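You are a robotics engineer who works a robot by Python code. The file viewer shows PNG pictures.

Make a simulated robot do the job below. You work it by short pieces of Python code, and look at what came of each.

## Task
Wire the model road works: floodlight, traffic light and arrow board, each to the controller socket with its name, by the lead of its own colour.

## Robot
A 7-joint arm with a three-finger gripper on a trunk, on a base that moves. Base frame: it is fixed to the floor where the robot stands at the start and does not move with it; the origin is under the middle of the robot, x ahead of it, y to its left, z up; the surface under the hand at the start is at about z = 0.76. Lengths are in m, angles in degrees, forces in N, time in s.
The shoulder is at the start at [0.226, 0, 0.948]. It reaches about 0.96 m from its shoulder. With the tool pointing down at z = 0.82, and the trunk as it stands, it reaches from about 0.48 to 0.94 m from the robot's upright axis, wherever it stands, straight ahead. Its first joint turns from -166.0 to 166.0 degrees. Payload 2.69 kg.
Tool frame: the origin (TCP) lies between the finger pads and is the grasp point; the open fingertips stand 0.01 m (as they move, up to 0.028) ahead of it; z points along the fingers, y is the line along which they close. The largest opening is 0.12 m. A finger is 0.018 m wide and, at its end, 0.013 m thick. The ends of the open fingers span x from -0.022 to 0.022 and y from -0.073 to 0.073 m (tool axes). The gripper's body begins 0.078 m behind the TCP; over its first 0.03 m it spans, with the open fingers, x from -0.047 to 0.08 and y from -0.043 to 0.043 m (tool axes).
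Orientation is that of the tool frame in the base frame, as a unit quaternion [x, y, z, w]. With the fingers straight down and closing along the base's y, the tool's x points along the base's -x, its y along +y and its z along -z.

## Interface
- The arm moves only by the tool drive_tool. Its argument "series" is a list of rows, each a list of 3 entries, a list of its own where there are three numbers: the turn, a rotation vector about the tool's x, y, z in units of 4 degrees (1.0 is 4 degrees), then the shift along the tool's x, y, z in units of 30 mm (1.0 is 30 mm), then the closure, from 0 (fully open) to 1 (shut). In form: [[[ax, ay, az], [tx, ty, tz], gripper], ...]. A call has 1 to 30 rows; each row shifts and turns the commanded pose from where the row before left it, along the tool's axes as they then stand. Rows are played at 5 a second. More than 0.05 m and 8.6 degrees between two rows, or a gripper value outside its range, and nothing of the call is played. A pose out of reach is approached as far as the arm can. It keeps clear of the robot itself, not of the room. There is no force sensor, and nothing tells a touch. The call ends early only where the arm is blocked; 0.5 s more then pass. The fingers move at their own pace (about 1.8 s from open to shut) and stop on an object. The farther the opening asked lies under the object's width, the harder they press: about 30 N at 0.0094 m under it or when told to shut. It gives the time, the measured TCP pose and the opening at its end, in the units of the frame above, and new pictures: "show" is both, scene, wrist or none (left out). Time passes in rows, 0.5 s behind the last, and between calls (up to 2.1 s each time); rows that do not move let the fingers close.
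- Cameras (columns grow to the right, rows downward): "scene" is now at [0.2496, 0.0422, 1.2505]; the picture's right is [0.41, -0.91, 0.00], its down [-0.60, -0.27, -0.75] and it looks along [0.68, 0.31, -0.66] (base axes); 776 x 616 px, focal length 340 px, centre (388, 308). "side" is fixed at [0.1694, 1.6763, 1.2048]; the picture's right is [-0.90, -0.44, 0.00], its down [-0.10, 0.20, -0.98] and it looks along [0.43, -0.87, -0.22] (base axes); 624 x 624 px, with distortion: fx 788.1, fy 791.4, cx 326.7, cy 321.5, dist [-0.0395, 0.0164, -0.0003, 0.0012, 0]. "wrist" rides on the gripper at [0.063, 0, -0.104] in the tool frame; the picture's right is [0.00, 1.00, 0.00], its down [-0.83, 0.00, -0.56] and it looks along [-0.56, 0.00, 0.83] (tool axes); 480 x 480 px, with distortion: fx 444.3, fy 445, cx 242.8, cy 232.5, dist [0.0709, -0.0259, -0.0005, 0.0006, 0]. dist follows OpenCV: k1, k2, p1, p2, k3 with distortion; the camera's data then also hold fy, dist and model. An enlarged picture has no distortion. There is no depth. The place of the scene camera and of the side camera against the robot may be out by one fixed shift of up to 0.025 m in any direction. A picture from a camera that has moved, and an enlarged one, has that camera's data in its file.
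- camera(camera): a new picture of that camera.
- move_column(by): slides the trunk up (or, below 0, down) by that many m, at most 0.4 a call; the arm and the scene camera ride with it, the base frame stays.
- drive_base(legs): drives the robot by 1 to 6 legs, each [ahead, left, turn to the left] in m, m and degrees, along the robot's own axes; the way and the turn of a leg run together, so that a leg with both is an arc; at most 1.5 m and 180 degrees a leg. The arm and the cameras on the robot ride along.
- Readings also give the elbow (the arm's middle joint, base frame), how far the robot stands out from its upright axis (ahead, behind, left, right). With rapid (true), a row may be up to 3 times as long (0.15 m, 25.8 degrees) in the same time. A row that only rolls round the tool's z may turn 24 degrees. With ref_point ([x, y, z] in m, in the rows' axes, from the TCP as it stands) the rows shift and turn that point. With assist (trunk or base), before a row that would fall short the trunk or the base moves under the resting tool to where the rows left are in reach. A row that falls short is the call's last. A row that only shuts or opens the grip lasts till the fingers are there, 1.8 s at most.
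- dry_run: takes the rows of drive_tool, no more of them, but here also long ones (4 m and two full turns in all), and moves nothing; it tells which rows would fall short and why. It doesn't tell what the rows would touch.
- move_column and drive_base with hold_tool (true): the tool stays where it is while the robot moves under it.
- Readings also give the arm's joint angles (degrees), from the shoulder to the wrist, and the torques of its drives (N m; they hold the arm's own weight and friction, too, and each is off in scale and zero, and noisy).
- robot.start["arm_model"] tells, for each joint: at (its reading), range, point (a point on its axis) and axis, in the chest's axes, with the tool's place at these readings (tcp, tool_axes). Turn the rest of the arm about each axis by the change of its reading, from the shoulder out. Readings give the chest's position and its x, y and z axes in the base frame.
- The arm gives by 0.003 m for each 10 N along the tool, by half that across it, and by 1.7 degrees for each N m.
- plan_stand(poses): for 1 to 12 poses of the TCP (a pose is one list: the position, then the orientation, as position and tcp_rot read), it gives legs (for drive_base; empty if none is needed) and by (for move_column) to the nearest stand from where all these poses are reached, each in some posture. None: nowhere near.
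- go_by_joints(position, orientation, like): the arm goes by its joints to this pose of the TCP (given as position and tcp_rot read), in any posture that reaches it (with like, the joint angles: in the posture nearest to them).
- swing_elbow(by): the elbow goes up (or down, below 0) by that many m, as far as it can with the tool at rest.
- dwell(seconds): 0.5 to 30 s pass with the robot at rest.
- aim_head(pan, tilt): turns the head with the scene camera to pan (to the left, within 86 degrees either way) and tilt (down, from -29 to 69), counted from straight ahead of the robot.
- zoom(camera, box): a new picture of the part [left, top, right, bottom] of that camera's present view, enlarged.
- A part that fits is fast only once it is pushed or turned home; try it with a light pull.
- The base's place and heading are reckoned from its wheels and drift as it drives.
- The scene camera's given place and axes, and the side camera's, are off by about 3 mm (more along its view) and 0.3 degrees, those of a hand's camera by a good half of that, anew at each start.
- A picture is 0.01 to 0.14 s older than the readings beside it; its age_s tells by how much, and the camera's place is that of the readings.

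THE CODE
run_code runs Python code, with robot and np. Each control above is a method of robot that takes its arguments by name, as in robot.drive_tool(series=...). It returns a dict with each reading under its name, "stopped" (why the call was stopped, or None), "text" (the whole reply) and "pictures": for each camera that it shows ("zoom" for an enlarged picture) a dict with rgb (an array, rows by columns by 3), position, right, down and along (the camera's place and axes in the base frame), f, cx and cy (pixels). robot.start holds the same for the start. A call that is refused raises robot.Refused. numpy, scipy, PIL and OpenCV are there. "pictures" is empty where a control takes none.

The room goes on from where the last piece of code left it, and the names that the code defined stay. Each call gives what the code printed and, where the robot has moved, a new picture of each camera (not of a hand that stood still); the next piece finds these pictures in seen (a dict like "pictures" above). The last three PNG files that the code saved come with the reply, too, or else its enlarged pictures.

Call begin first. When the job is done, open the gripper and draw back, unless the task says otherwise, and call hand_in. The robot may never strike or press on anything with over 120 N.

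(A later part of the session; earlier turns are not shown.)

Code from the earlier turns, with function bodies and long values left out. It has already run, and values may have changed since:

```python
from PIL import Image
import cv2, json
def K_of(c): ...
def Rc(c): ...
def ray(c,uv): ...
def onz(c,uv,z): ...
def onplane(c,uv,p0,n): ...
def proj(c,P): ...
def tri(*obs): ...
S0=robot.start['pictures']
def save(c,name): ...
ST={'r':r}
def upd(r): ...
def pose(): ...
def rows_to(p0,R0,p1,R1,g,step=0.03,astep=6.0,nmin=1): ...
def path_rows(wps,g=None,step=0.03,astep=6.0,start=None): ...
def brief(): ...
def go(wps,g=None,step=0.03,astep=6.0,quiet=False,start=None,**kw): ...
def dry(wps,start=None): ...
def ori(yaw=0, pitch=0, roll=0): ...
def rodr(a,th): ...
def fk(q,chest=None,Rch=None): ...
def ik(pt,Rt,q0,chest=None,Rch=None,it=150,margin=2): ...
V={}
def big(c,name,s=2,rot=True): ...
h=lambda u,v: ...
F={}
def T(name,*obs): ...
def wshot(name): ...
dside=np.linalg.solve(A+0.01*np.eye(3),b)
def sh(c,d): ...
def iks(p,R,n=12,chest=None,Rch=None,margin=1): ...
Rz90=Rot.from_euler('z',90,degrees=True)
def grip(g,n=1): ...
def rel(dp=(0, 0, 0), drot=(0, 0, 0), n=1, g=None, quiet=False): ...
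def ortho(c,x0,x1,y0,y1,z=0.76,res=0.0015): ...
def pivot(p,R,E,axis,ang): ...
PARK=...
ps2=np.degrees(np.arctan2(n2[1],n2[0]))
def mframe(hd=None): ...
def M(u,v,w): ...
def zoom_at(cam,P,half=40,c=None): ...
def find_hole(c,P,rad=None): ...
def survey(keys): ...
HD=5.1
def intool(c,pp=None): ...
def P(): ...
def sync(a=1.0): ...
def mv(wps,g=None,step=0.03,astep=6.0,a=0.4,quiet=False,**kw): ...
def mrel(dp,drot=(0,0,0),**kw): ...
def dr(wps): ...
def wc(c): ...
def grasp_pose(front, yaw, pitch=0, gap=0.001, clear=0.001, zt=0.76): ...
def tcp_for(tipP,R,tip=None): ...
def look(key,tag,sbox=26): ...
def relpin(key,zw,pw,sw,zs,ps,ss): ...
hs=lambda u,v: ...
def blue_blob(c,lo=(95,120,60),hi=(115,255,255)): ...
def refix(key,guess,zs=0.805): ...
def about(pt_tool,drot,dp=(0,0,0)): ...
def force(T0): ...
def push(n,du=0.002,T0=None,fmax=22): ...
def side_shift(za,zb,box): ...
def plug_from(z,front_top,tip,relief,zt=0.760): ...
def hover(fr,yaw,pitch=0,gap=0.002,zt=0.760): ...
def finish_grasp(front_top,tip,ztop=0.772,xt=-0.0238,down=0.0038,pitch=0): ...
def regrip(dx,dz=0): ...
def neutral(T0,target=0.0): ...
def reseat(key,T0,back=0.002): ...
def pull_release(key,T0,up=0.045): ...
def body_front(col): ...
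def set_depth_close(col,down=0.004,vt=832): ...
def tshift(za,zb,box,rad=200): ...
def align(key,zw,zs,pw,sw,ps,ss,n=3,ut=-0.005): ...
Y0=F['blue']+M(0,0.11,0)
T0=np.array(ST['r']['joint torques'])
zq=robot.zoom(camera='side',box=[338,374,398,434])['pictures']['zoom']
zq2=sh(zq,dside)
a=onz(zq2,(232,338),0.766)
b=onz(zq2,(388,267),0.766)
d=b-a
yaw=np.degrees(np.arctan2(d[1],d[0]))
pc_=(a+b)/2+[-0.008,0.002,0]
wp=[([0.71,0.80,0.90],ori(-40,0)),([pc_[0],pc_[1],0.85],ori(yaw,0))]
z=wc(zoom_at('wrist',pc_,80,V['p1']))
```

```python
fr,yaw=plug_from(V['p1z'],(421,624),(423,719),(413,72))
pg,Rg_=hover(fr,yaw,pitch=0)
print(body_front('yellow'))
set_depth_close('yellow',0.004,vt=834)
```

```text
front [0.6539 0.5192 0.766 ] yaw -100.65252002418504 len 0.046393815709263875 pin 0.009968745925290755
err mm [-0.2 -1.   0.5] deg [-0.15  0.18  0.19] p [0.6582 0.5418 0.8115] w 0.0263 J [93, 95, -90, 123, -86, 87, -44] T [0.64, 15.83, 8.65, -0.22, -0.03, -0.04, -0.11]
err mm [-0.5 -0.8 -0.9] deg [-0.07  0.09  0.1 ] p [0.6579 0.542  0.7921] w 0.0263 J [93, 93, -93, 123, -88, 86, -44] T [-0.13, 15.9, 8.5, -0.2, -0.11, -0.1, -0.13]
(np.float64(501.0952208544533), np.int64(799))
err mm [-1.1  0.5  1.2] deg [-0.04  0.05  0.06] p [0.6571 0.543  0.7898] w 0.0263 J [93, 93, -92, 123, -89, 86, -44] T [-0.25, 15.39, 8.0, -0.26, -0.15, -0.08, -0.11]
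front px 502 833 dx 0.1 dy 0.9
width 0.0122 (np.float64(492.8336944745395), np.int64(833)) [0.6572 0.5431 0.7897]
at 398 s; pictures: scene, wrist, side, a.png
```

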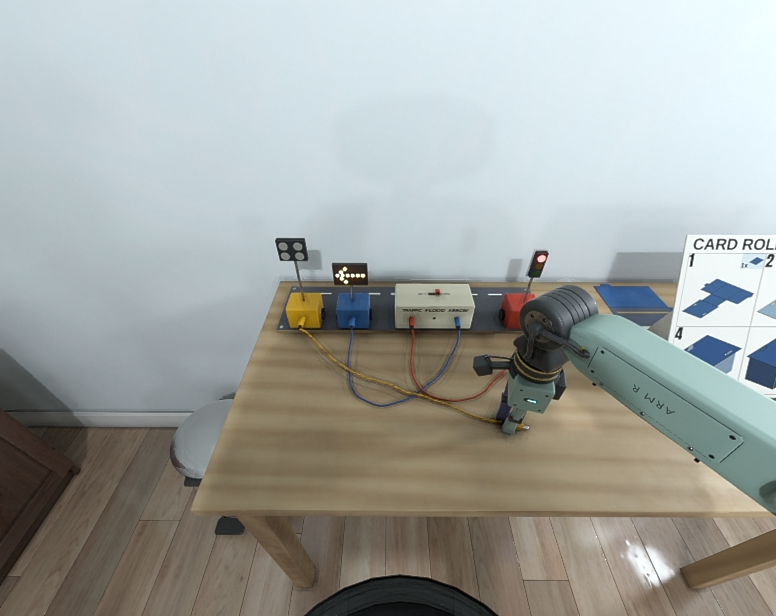

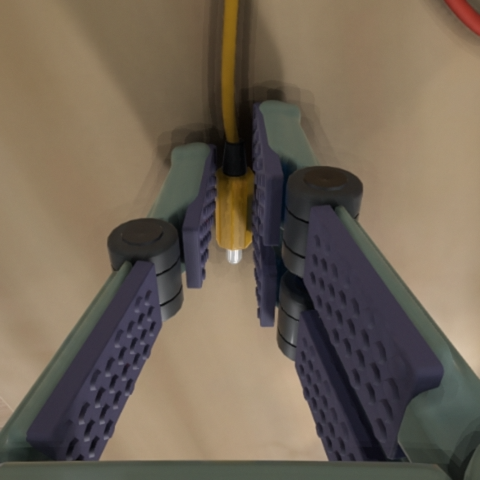

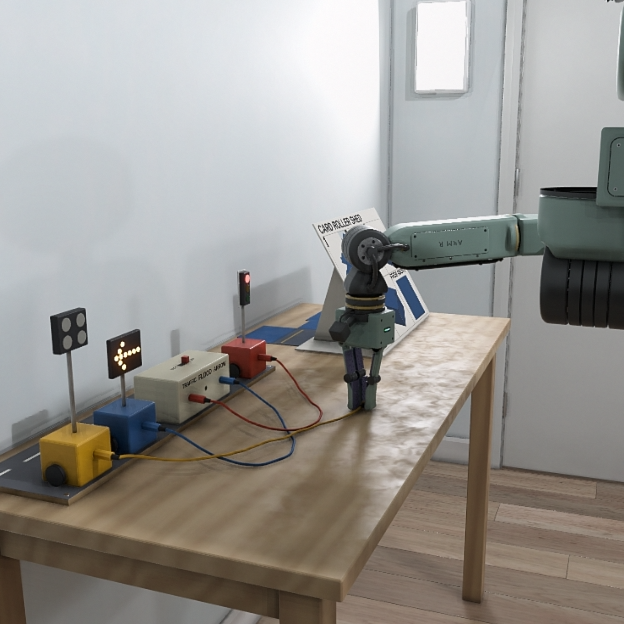

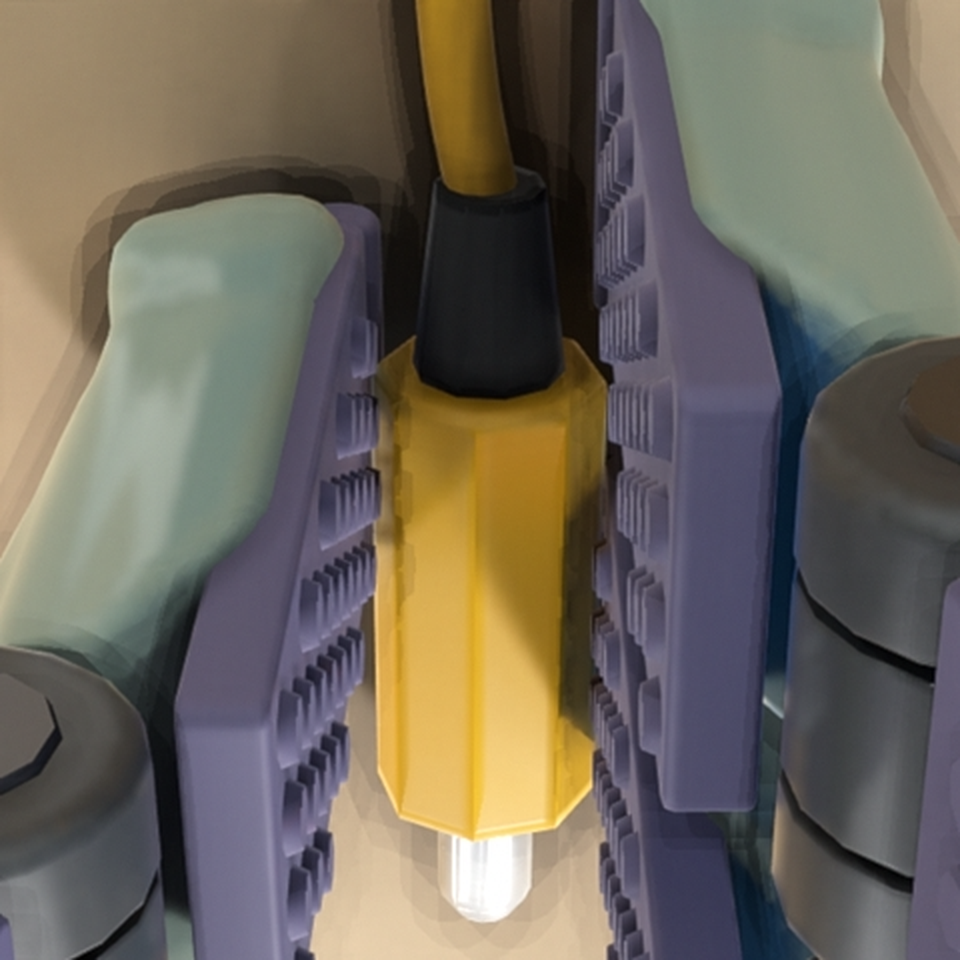

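```python
mrel([0.008,0.025,0.055],step=0.015)
Rin=ori(HD,2.0)
TIP=np.array([-0.0335,-0.0005,0.0215])
dY=F['yellow']-Y0
F0=F['TRAFFIC']+M(0,-0.05,0)+dY*0.6
wp=[([0.71,0.61,0.855],ori(-60,0)),([0.78,0.66,0.855],ori(-10,1)),(tcp_for(F0+M(-0.025,0,0.015),Rin),Rin),(tcp_for(F0+M(-0.022,0,0.0),Rin),Rin)]
if dr(wp): mv(wp,step=0.015,astep=5)
refix('FLOOD',F0)
mv([(tcp_for(F['FLOOD']+M(-0.008,0,0),Rin),Rin)],step=0.008)
zw,zs=look('FLOOD','k1')
```

```text
err mm [0.6 0.9 0.6] deg [-0.04  0.04  0.05] p [0.6666 0.5685 0.8445] w 0.0122 J [90, 97, -86, 123, -82, 90, -40] T [0.57, 15.6, 8.3, -1.35, 0.02, 0.08, -0.22]
every row is in reach
err mm [-0.8  1.2  0.4] deg [-0.18 -0.42 -0.17] p [0.8197 0.6711 0.8257] w 0.0122 J [61, 93, -88, 99, -89, 90, -141] T [-0.17, 19.17, 9.0, 0.22, -0.11, -0.11, -0.11]
FLOOD (np.float64(266.40323129251703), np.float64(246.90102040816328)) [0.877  0.6759 0.805 ] shift [0.3903 1.5637 0.    ]
err mm [ 0.6 -0.9 -0.4] deg [-0.2   0.04 -0.29] p [0.8355 0.6718 0.8249] w 0.0122 J [58, 93, -88, 95, -88, 90, -142] T [0.68, 20.8, 9.25, 0.08, -0.14, -0.12, -0.14]
at 406 s; pictures: scene, wrist, side, a.png, b.png
```

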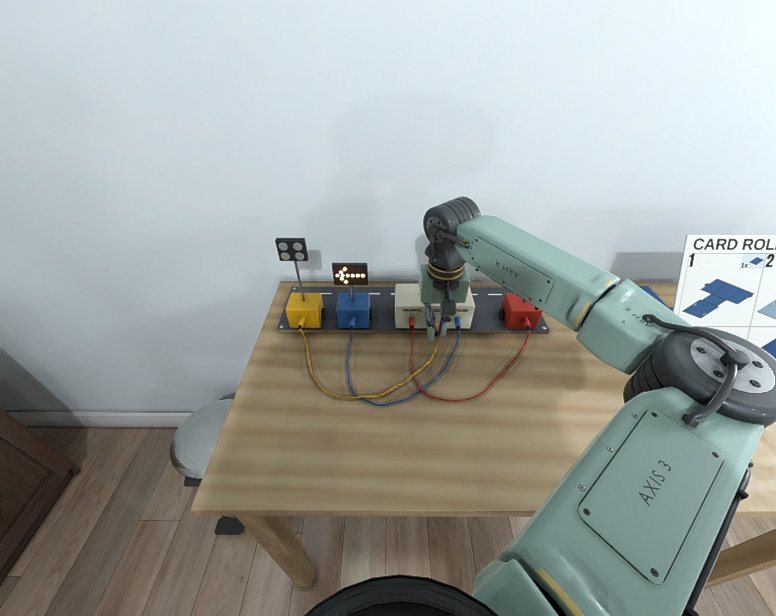

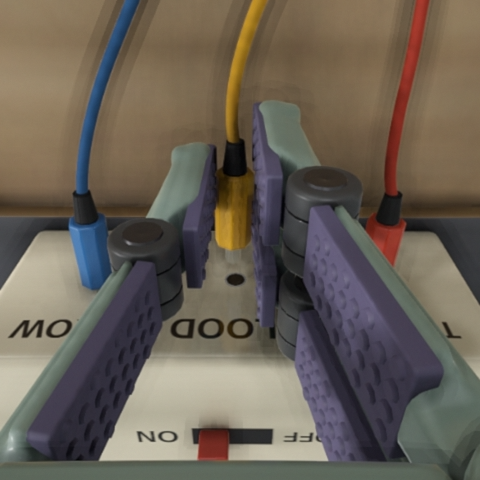

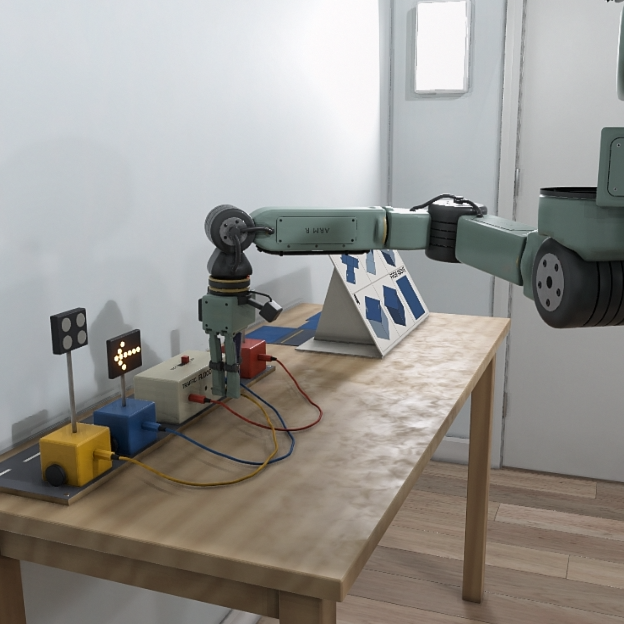

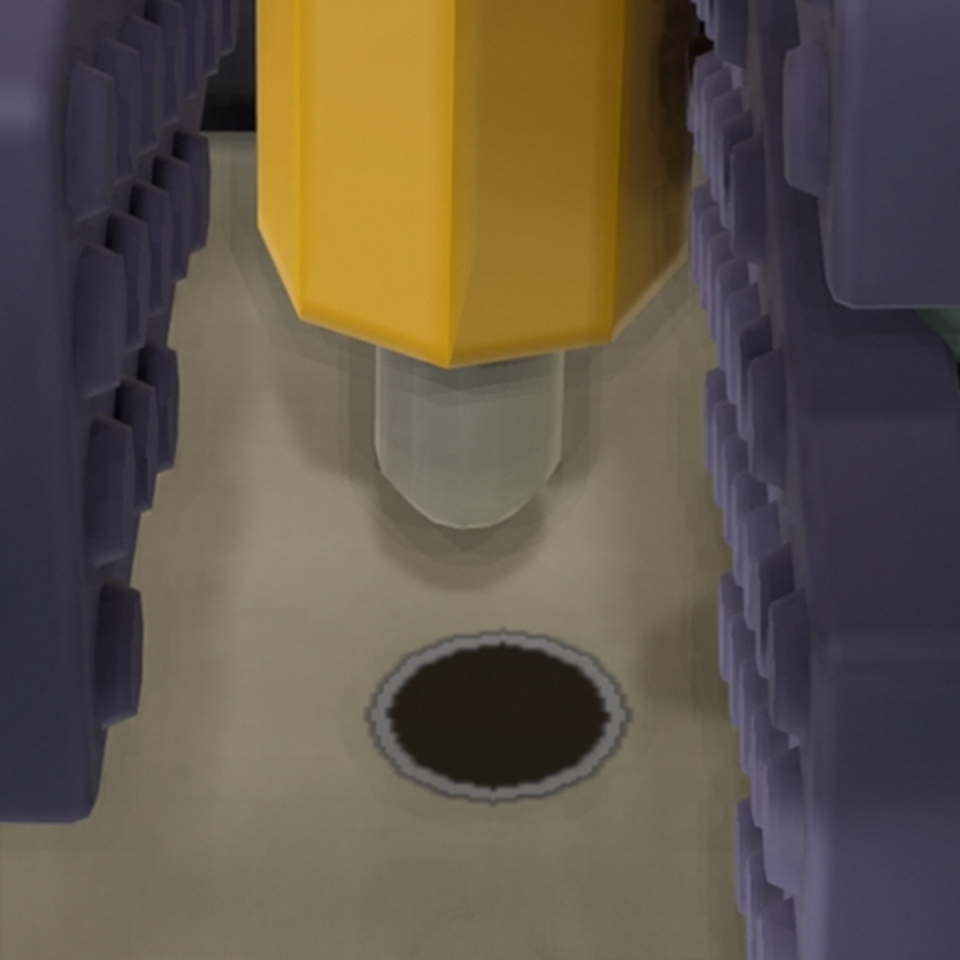

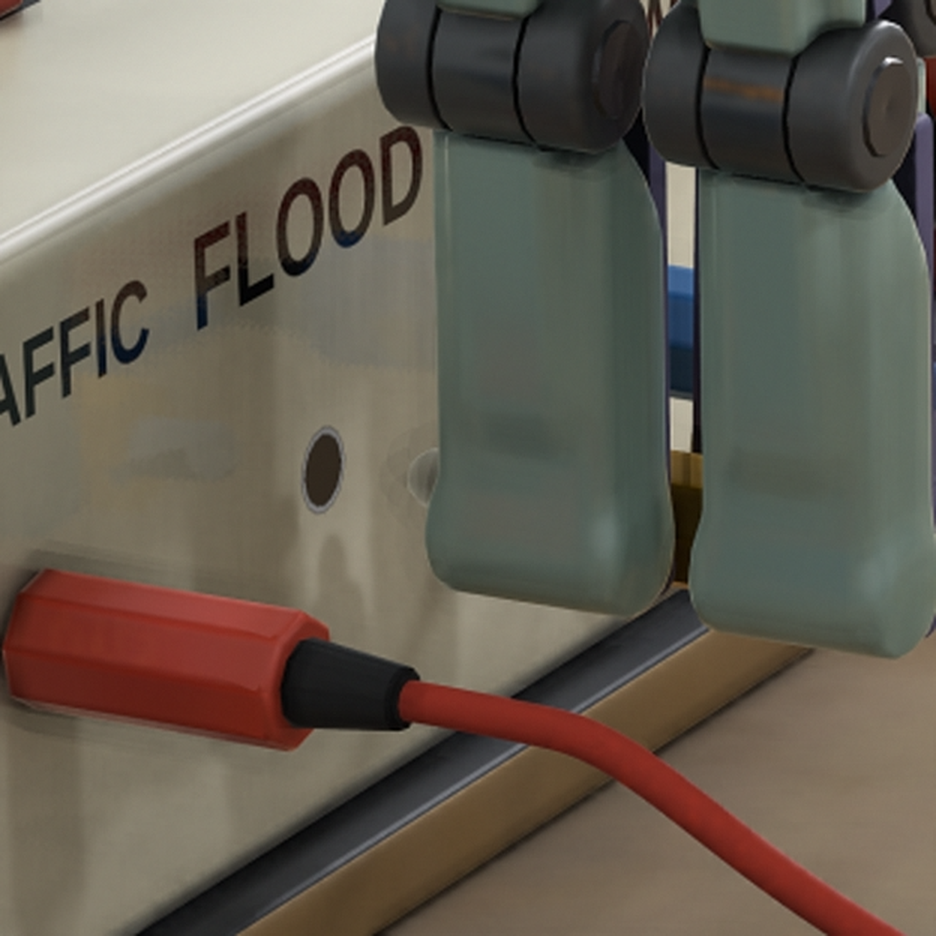

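```python
d=align('FLOOD',zw,zs,(469,436),(498,716),(437,478),(323,470),n=1)
```

```text
pin centre rel. socket u,v,w mm [-11.2014  -0.7656   0.3213] res [0.01 0.01]
shifts [ -9 -81] 0.96 [-45  -5] 0.88
pin centre rel. socket u,v,w mm [-4.6974 -0.2499  0.3708] res [0.08 0.08]
at 407 s; pictures: scene, wrist, side, a.png, b.png
```

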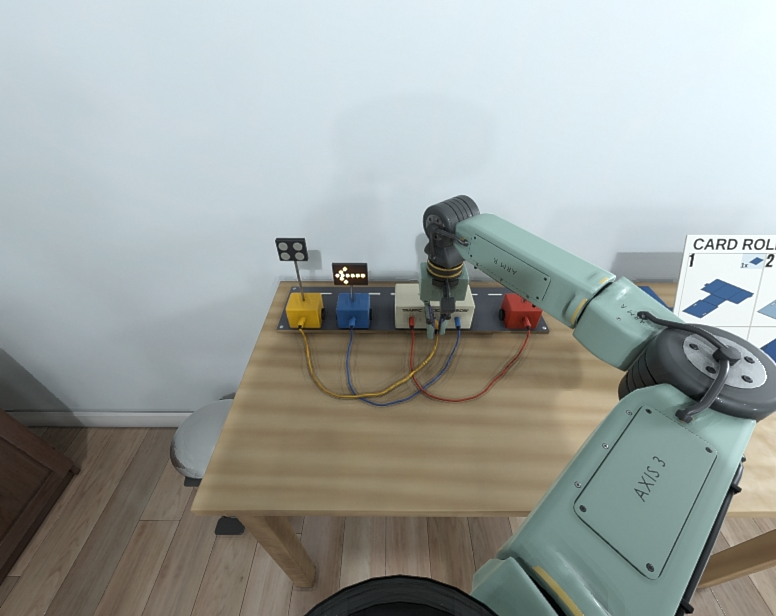

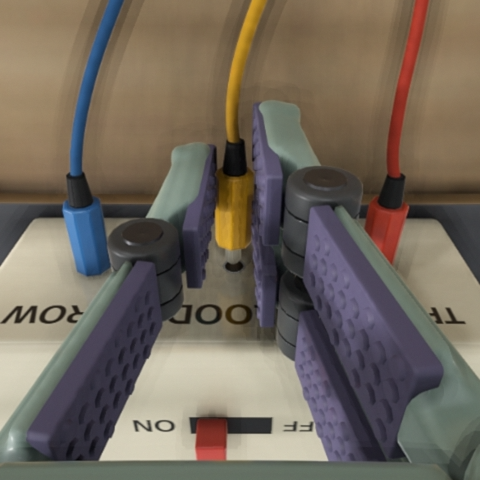

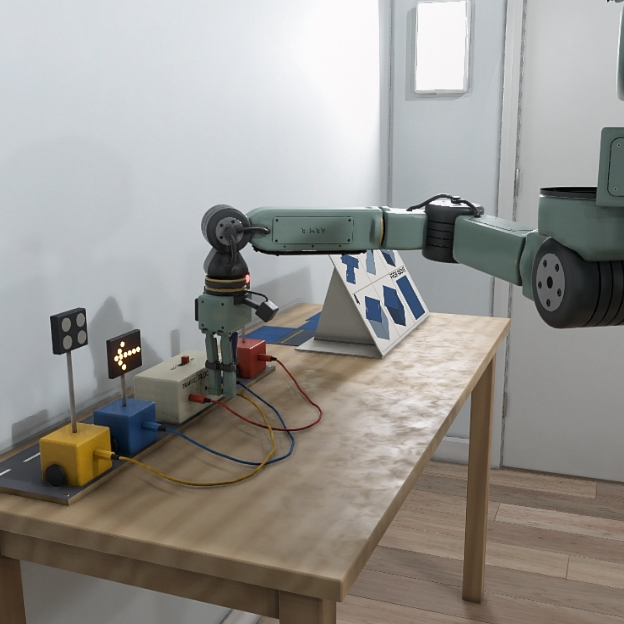

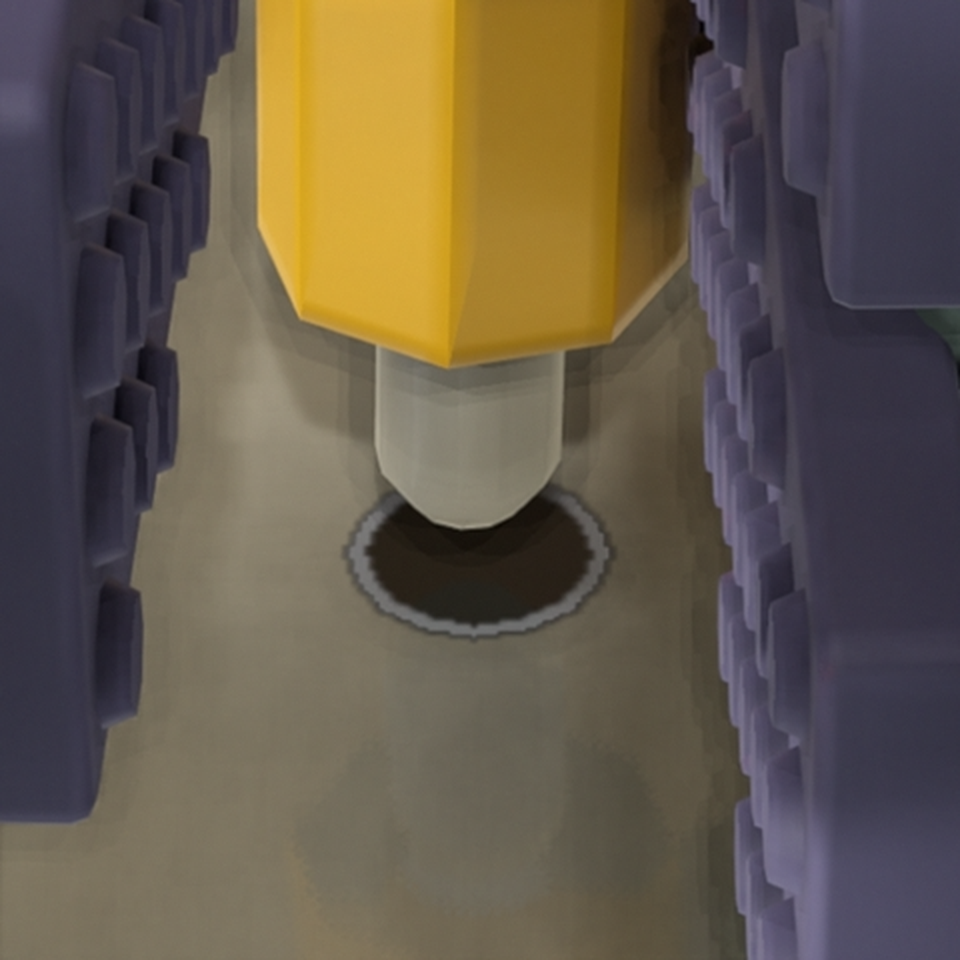

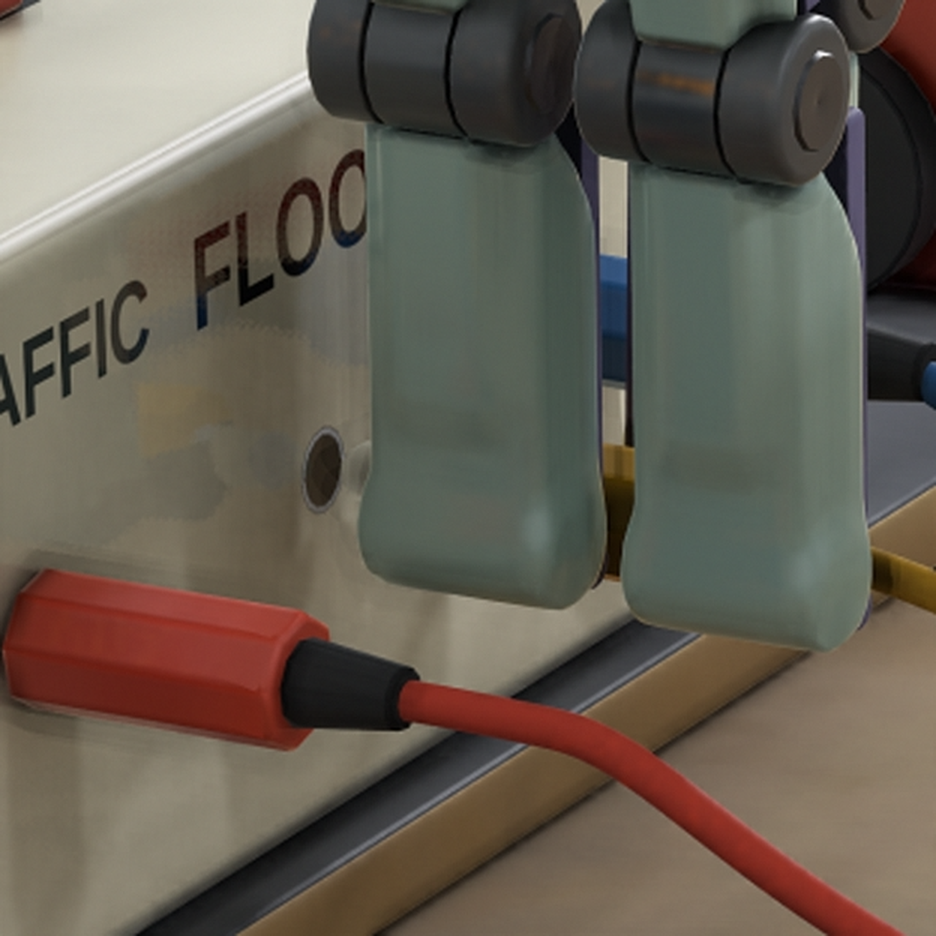

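```python
T0=np.array(ST['r']['joint torques'])
push(10,0.002,T0,fmax=14)
zw,zs=look('FLOOD','k4')
```

```text
0 lag uvw [-0.1 -0.3  0.3] F [0.4 0.1 0.3] w 0.0122 rot [-0.1  0.  -0.2]
1 lag uvw [-1.7  0.1 -0. ] F [ 1.3 -0.2  0.8] w 0.0122 rot [-0.1  0.1 -0.1]
2 lag uvw [-0.6 -0.2 -0.1] F [ 2.8 -1.6  0.9] w 0.0122 rot [-0.   0.   0.2]
3 lag uvw [-2.6 -0.7 -0.4] F [ 5.2 -1.3  0.1] w 0.0122 rot [-0.1  0.4 -0.1]
4 lag uvw [-3.3 -0.2  0.6] F [ 6.9 -0.6  0.4] w 0.0122 rot [-0.1  0.5 -0.1]
5 lag uvw [-3.8 -0.5 -0. ] F [10.2 -1.7 -0.2] w 0.0122 rot [-0.   0.5  0.2]
6 lag uvw [-3.3 -0.7  1.1] F [ 8.7 -0.6 -0.1] w 0.0122 rot [-0.1  0.5  0.1]
7 lag uvw [-4.8 -0.8  1.1] F [11.2 -1.2 -0.1] w 0.0122 rot [-0.   0.6  0.2]
8 lag uvw [-5.1  0.4  0.3] F [17.8 -1.  -2.4] w 0.0122 rot [-0.1  1.1  0.2]
at 411 s; pictures: scene, wrist, side, a.png, b.png
```

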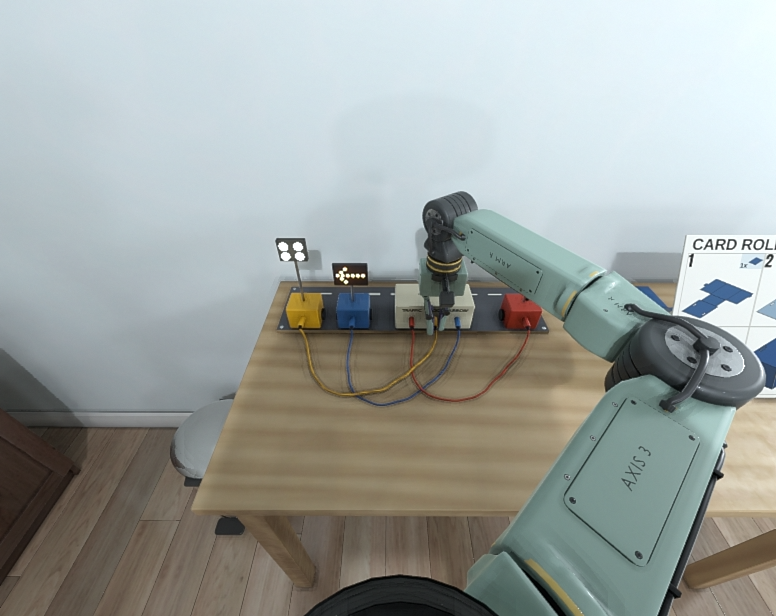

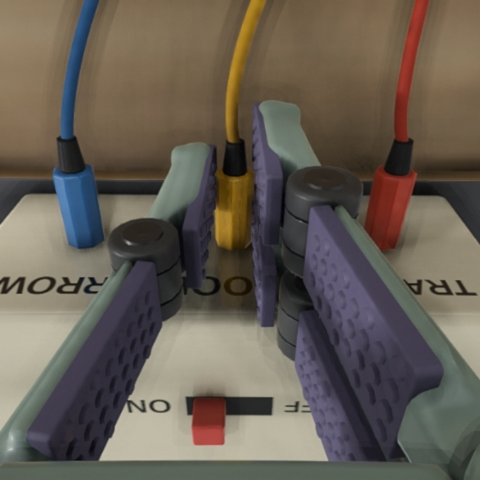

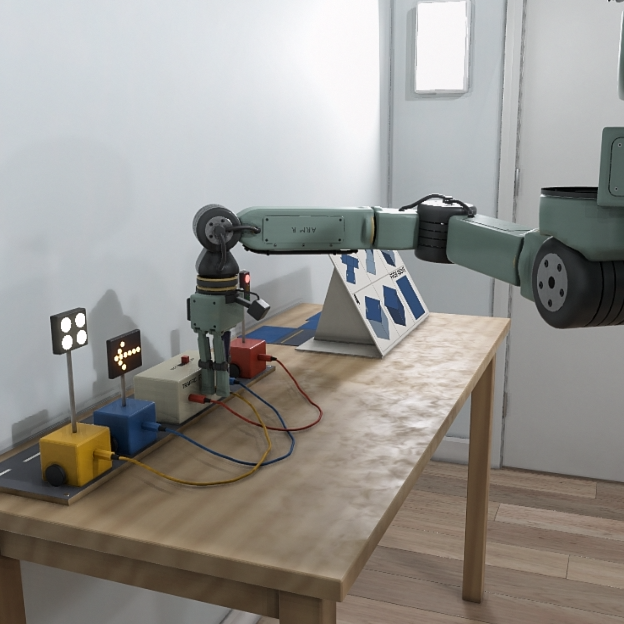

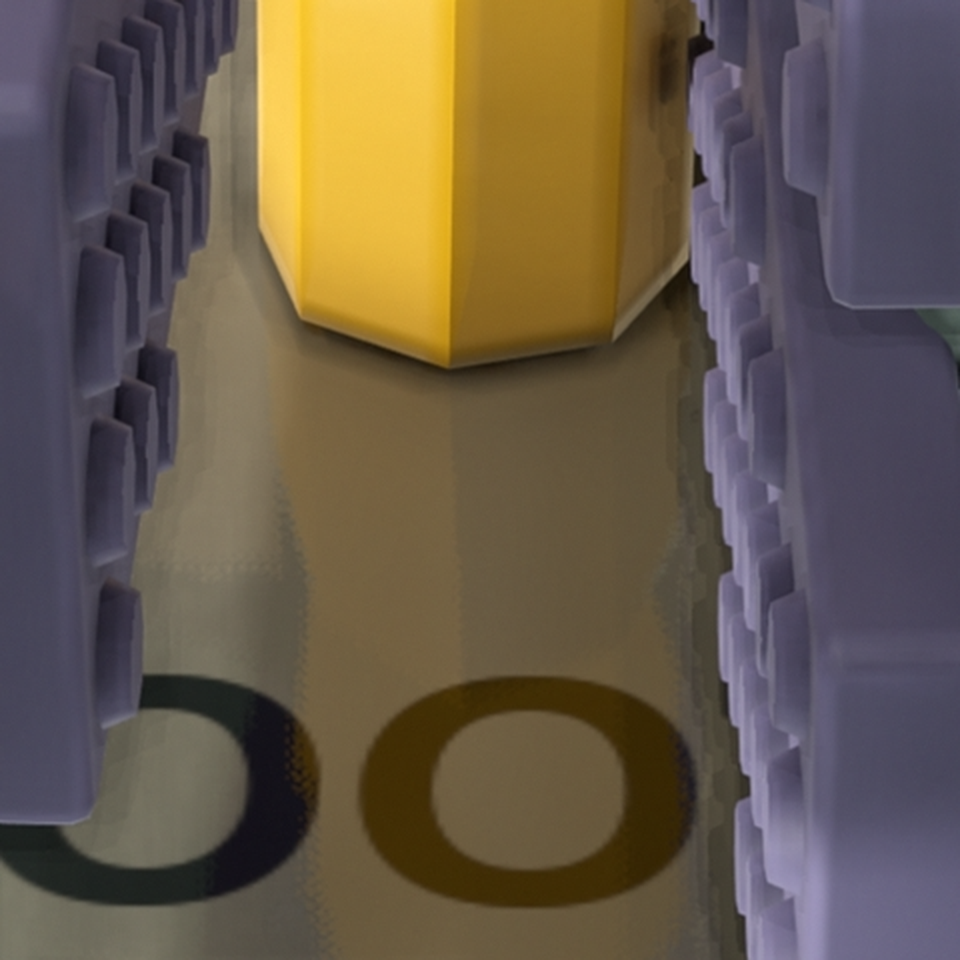

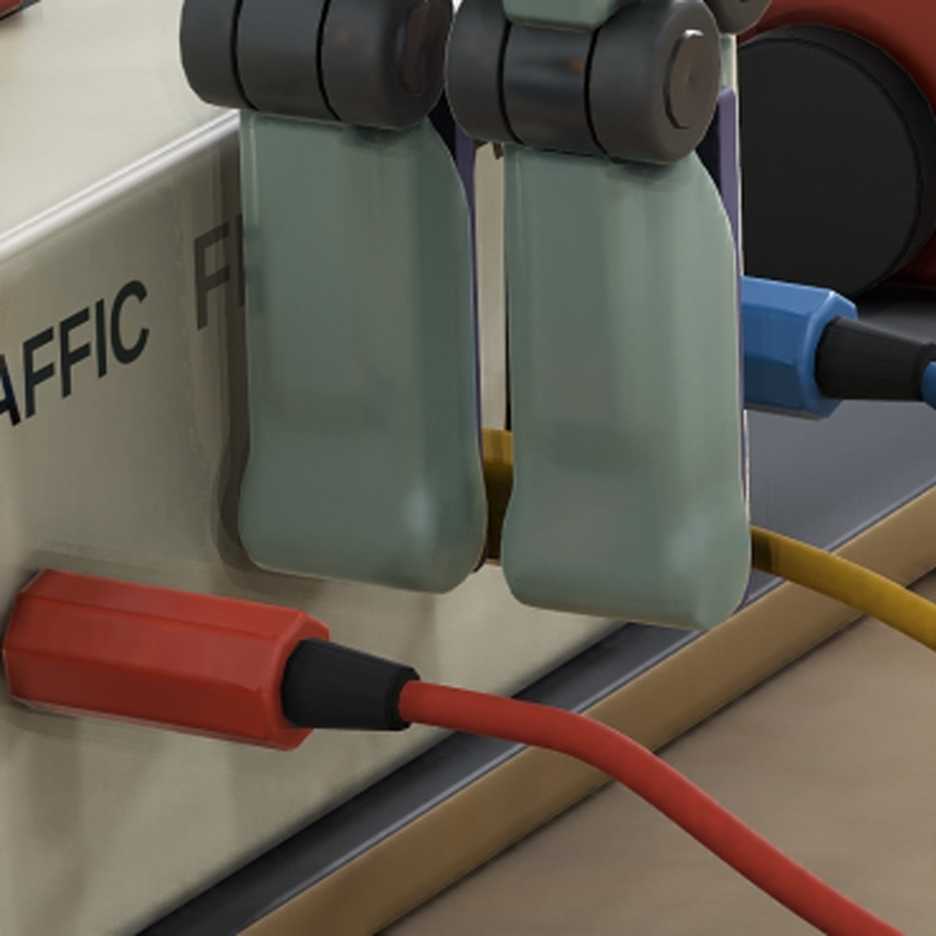

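```python
pull_release('FLOOD',T0,up=0.05)
wp=[([0.74,0.70,1.12],ori(HD,-22))]
if dr(wp): mv(wp,g=0.0)
wshot('m1')
im=ortho(wc(V['m1']),0.48,1.0,0.3,1.08,z=0.762,res=0.0008)
def draw_poly(im,pts,x1,y1,res,col):
    q=np.array([[(y1-p[1])/res,(x1-p[0])/res] for p in pts]).astype(np.int32);cv2.polylines(im,[q],True,col,1)
ST0=np.array([[0.6007,0.7569],[0.789,0.797],[0.878,0.388],[0.690,0.347]])
draw_poly(im,ST0,1.0,1.08,0.0008,(255,255,255))
Image.fromarray(im).save('c.png')
```

```text
F [-3.6 -1.6  1.5]
finger shift under pull, px (1, 5, 0.91)
F [ 3.2 -1.   0.3]
err mm [-0.7 -1.   0.4] deg [ 0.11 -0.19  0.17] p [0.8075 0.6697 0.8792] w 0.024 J [62, 96, -83, 100, -85, 95, -140] T [-0.39, 19.19, 9.14, -1.06, 0.03, 0.06, -0.24]
would fall short: row 2 (row 2: joint 2, 6 at its end (1 is at the shoulder); short by 0.033 m and 3.0 degrees; no clear posture reaches the last pose from here; it does with the base 0.1 m ahead and 0.0 to the left; it does with the tool turned by [-14.0, -1.0, 6.0] degrees about the base axes; with assist the robot looks for a place from which the rows are in reach)
at 416 s; pictures: scene, wrist, side, b.png, a.png, c.png
```

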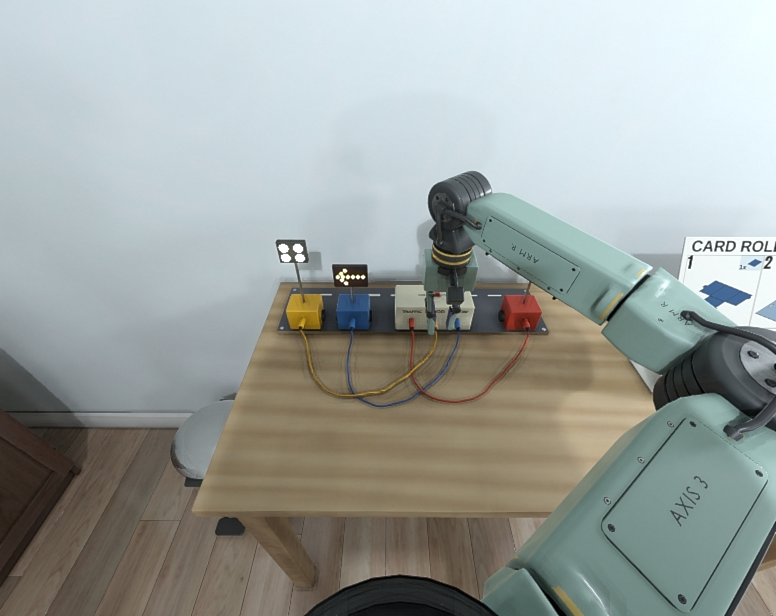

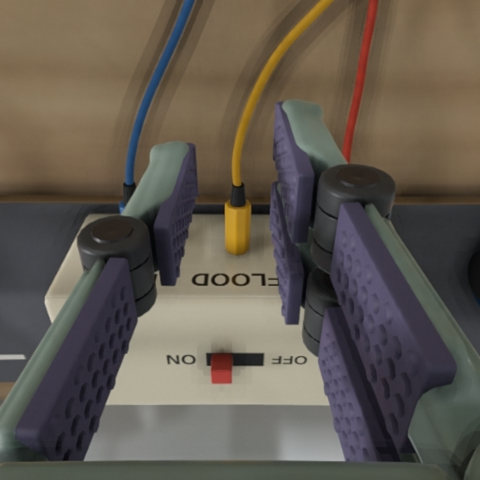

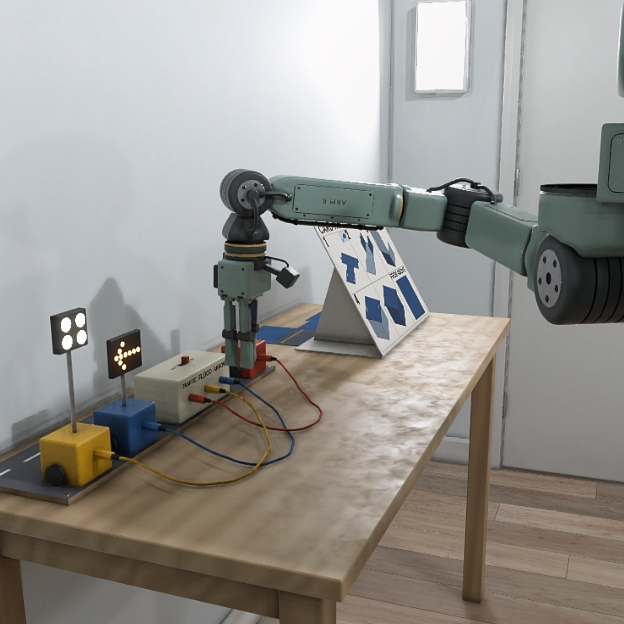

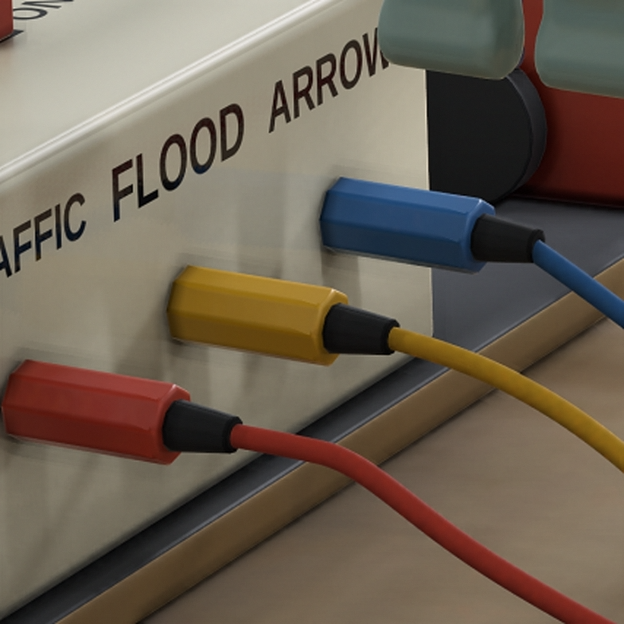

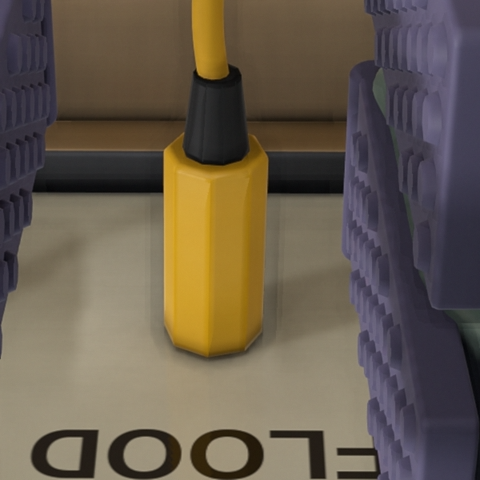

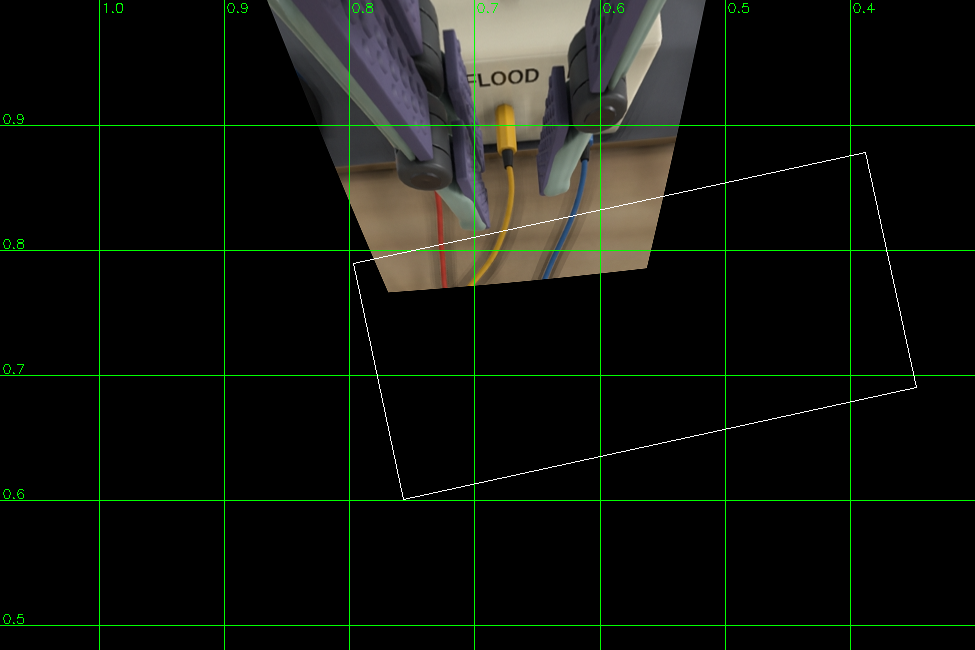

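```python
brief()
w=[(np.array([0.79,0.668,0.93]),ori(5.1,0)),(np.array([0.74,0.665,1.04]),ori(5.1,-8))]
if dr(w):
    mv(w,g=0.4)
brief()
c=robot.camera(camera='scene')['pictures']['scene']
im=ortho(c,0.4,1.15,-0.3,1.15,0.762,0.0012)
draw_poly(im,ST0,1.15,1.15,0.0012,(255,0,255))
Image.fromarray(im).save('o.png')
big(S0['pictures']['scene'] if 'pictures' in S0 else S0['scene'],'s0.png',2)
```

```text
t 415.9 p [0.8075, 0.6697, 0.8792] q [-0.045, 0.999, 0.001, 0.019] w 0.024 
 J [61.9, 95.5, -82.7, 100.5, -84.6, 94.6, -140.2] elb [0.5219, 0.4416, 1.0699] 
 T [-0.39, 19.19, 9.14, -1.06, 0.03, 0.06, -0.24] base [0.0714, 0.6934, 5.6] chest [0.1938, 0.7084, 1.0338]
every row is in reach
err mm [ 0.7 -0.6 -0.8] deg [0.02 0.03 0.07] p [0.7407 0.6644 1.0392] w 0.072 J [64, 111, -72, 95, -62, 111, -140] T [0.35, 17.01, 8.1, -2.61, 0.25, 0.27, -0.12]
t 417.9 p [0.7407, 0.6644, 1.0392] q [-0.045, 0.997, -0.003, -0.07] w 0.072 
 J [63.6, 111.1, -72.5, 94.7, -61.5, 110.7, -140.5] elb [0.4965, 0.4539, 1.1696] 
 T [0.35, 17.01, 8.1, -2.61, 0.25, 0.27, -0.12] base [0.0715, 0.6934, 5.6] chest [0.1934, 0.7082, 1.0305]
at 418 s; pictures: scene, wrist, side, o.png, s0.png
```

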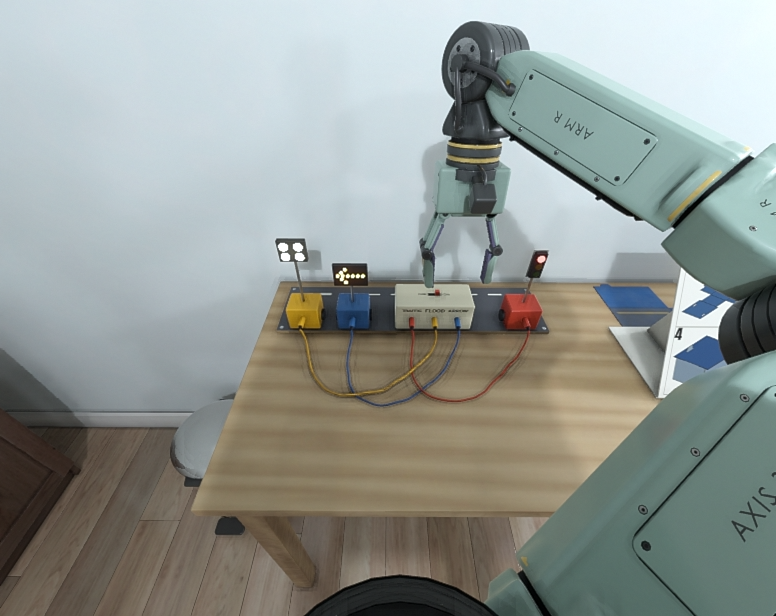

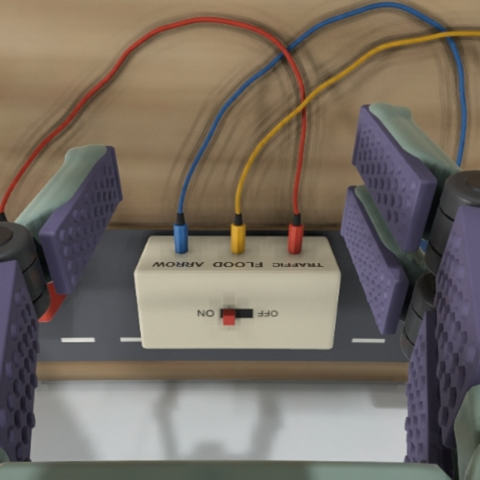

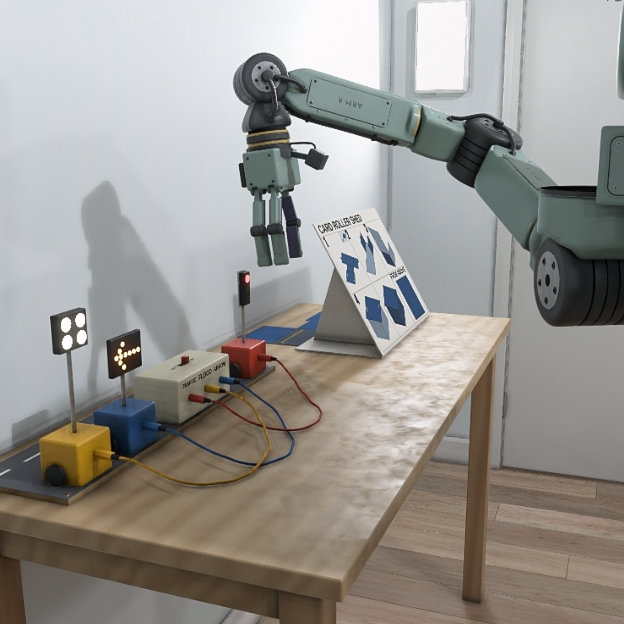

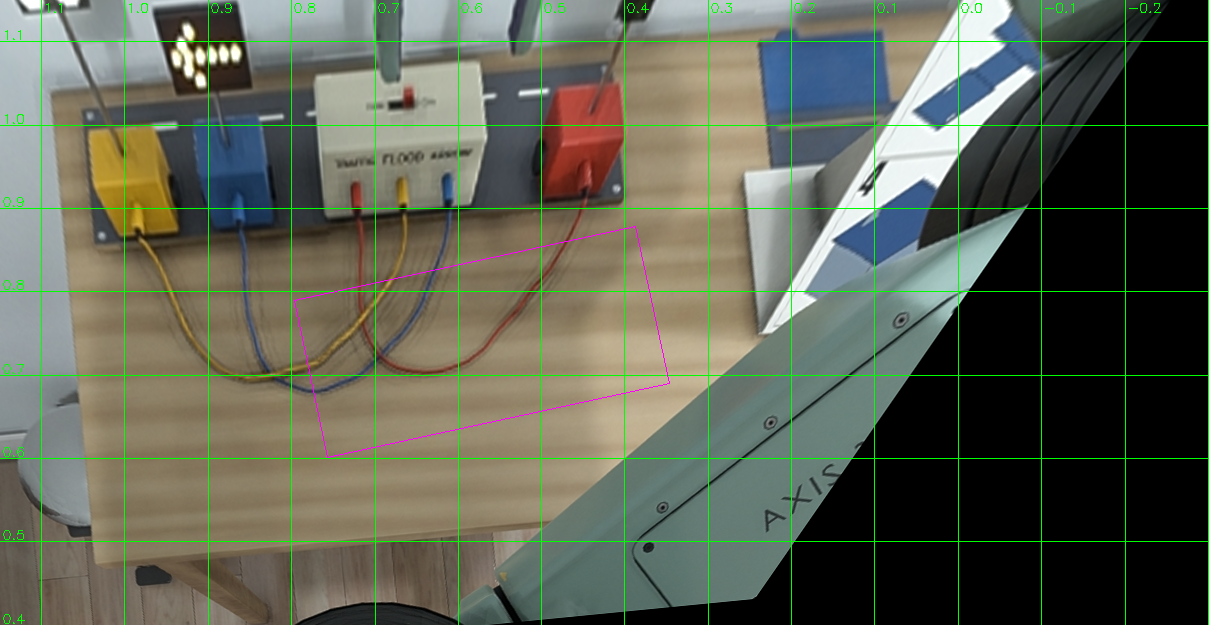

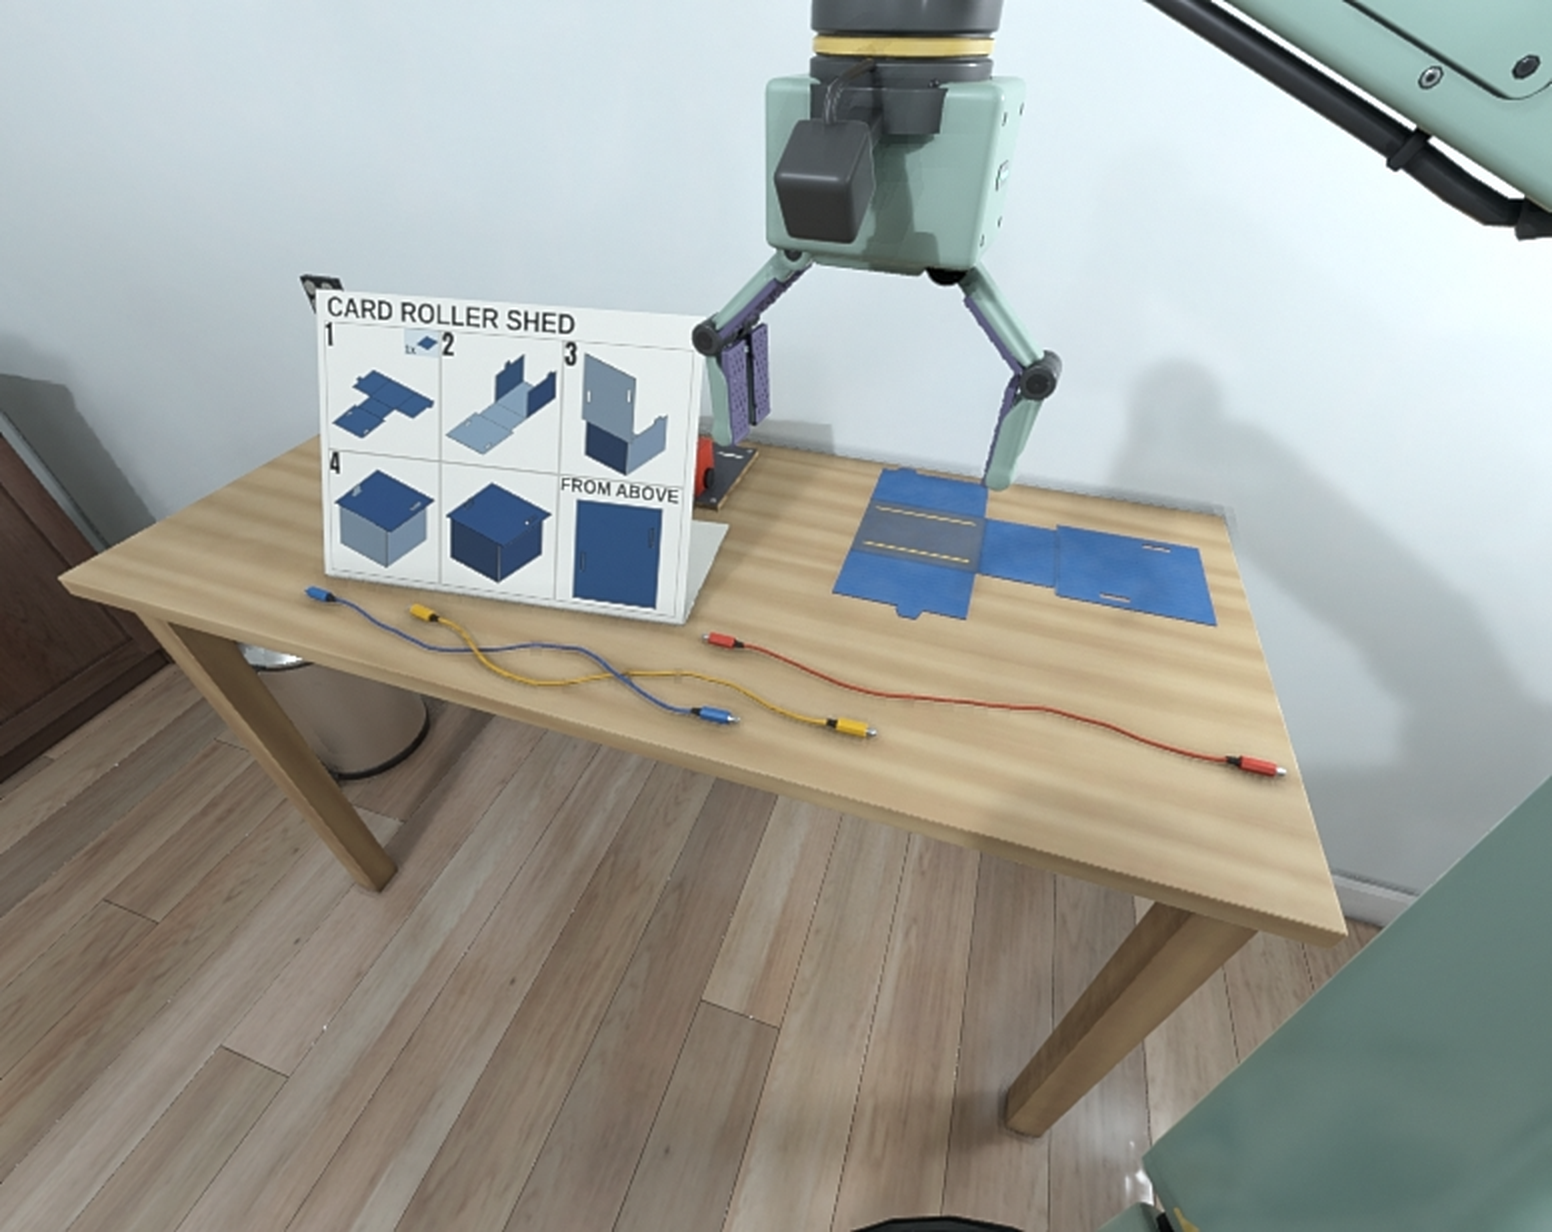

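```python
print(PARK['scene']['position'], c['position'])
b=np.array(ST['r']['robot x, y, heading']);pb=np.array(PARK['base'])
pa,Ra=PARK['p_above']
tgt=pa+np.array([b[0]-pb[0],b[1]-pb[1],0.012])
print(tgt)
w=[(np.array([0.74,0.70,1.10]),ori(5.1,-8)),(tgt,ori(ps2,-12)*Rz90)]
if dr(w):
    mv(w,g=0.4,astep=8)
brief()
```

```text
[0.514  0.0243 1.348 ] [0.3256 0.7214 1.332 ]
[0.7438 0.7534 1.1101]
every row is in reach
err mm [ 0.2 -0.3 -0.4] deg [ 0.16  0.11 -0.11] p [0.744  0.7531 1.1097] w 0.072 J [50, 123, -78, 82, -50, 114, -47] T [0.39, 17.22, 7.13, -3.41, 0.13, 0.21, -0.25]
t 421.4 p [0.744, 0.7531, 1.1097] q [0.669, 0.736, -0.077, -0.072] w 0.072 
 J [50.1, 123.0, -77.7, 81.8, -49.5, 113.7, -47.3] elb [0.5303, 0.5383, 1.2318] 
 T [0.39, 17.22, 7.13, -3.41, 0.13, 0.21, -0.25] base [0.0714, 0.6934, 5.6] chest [0.1935, 0.7087, 1.0277]
at 421 s; pictures: scene, wrist, side
```

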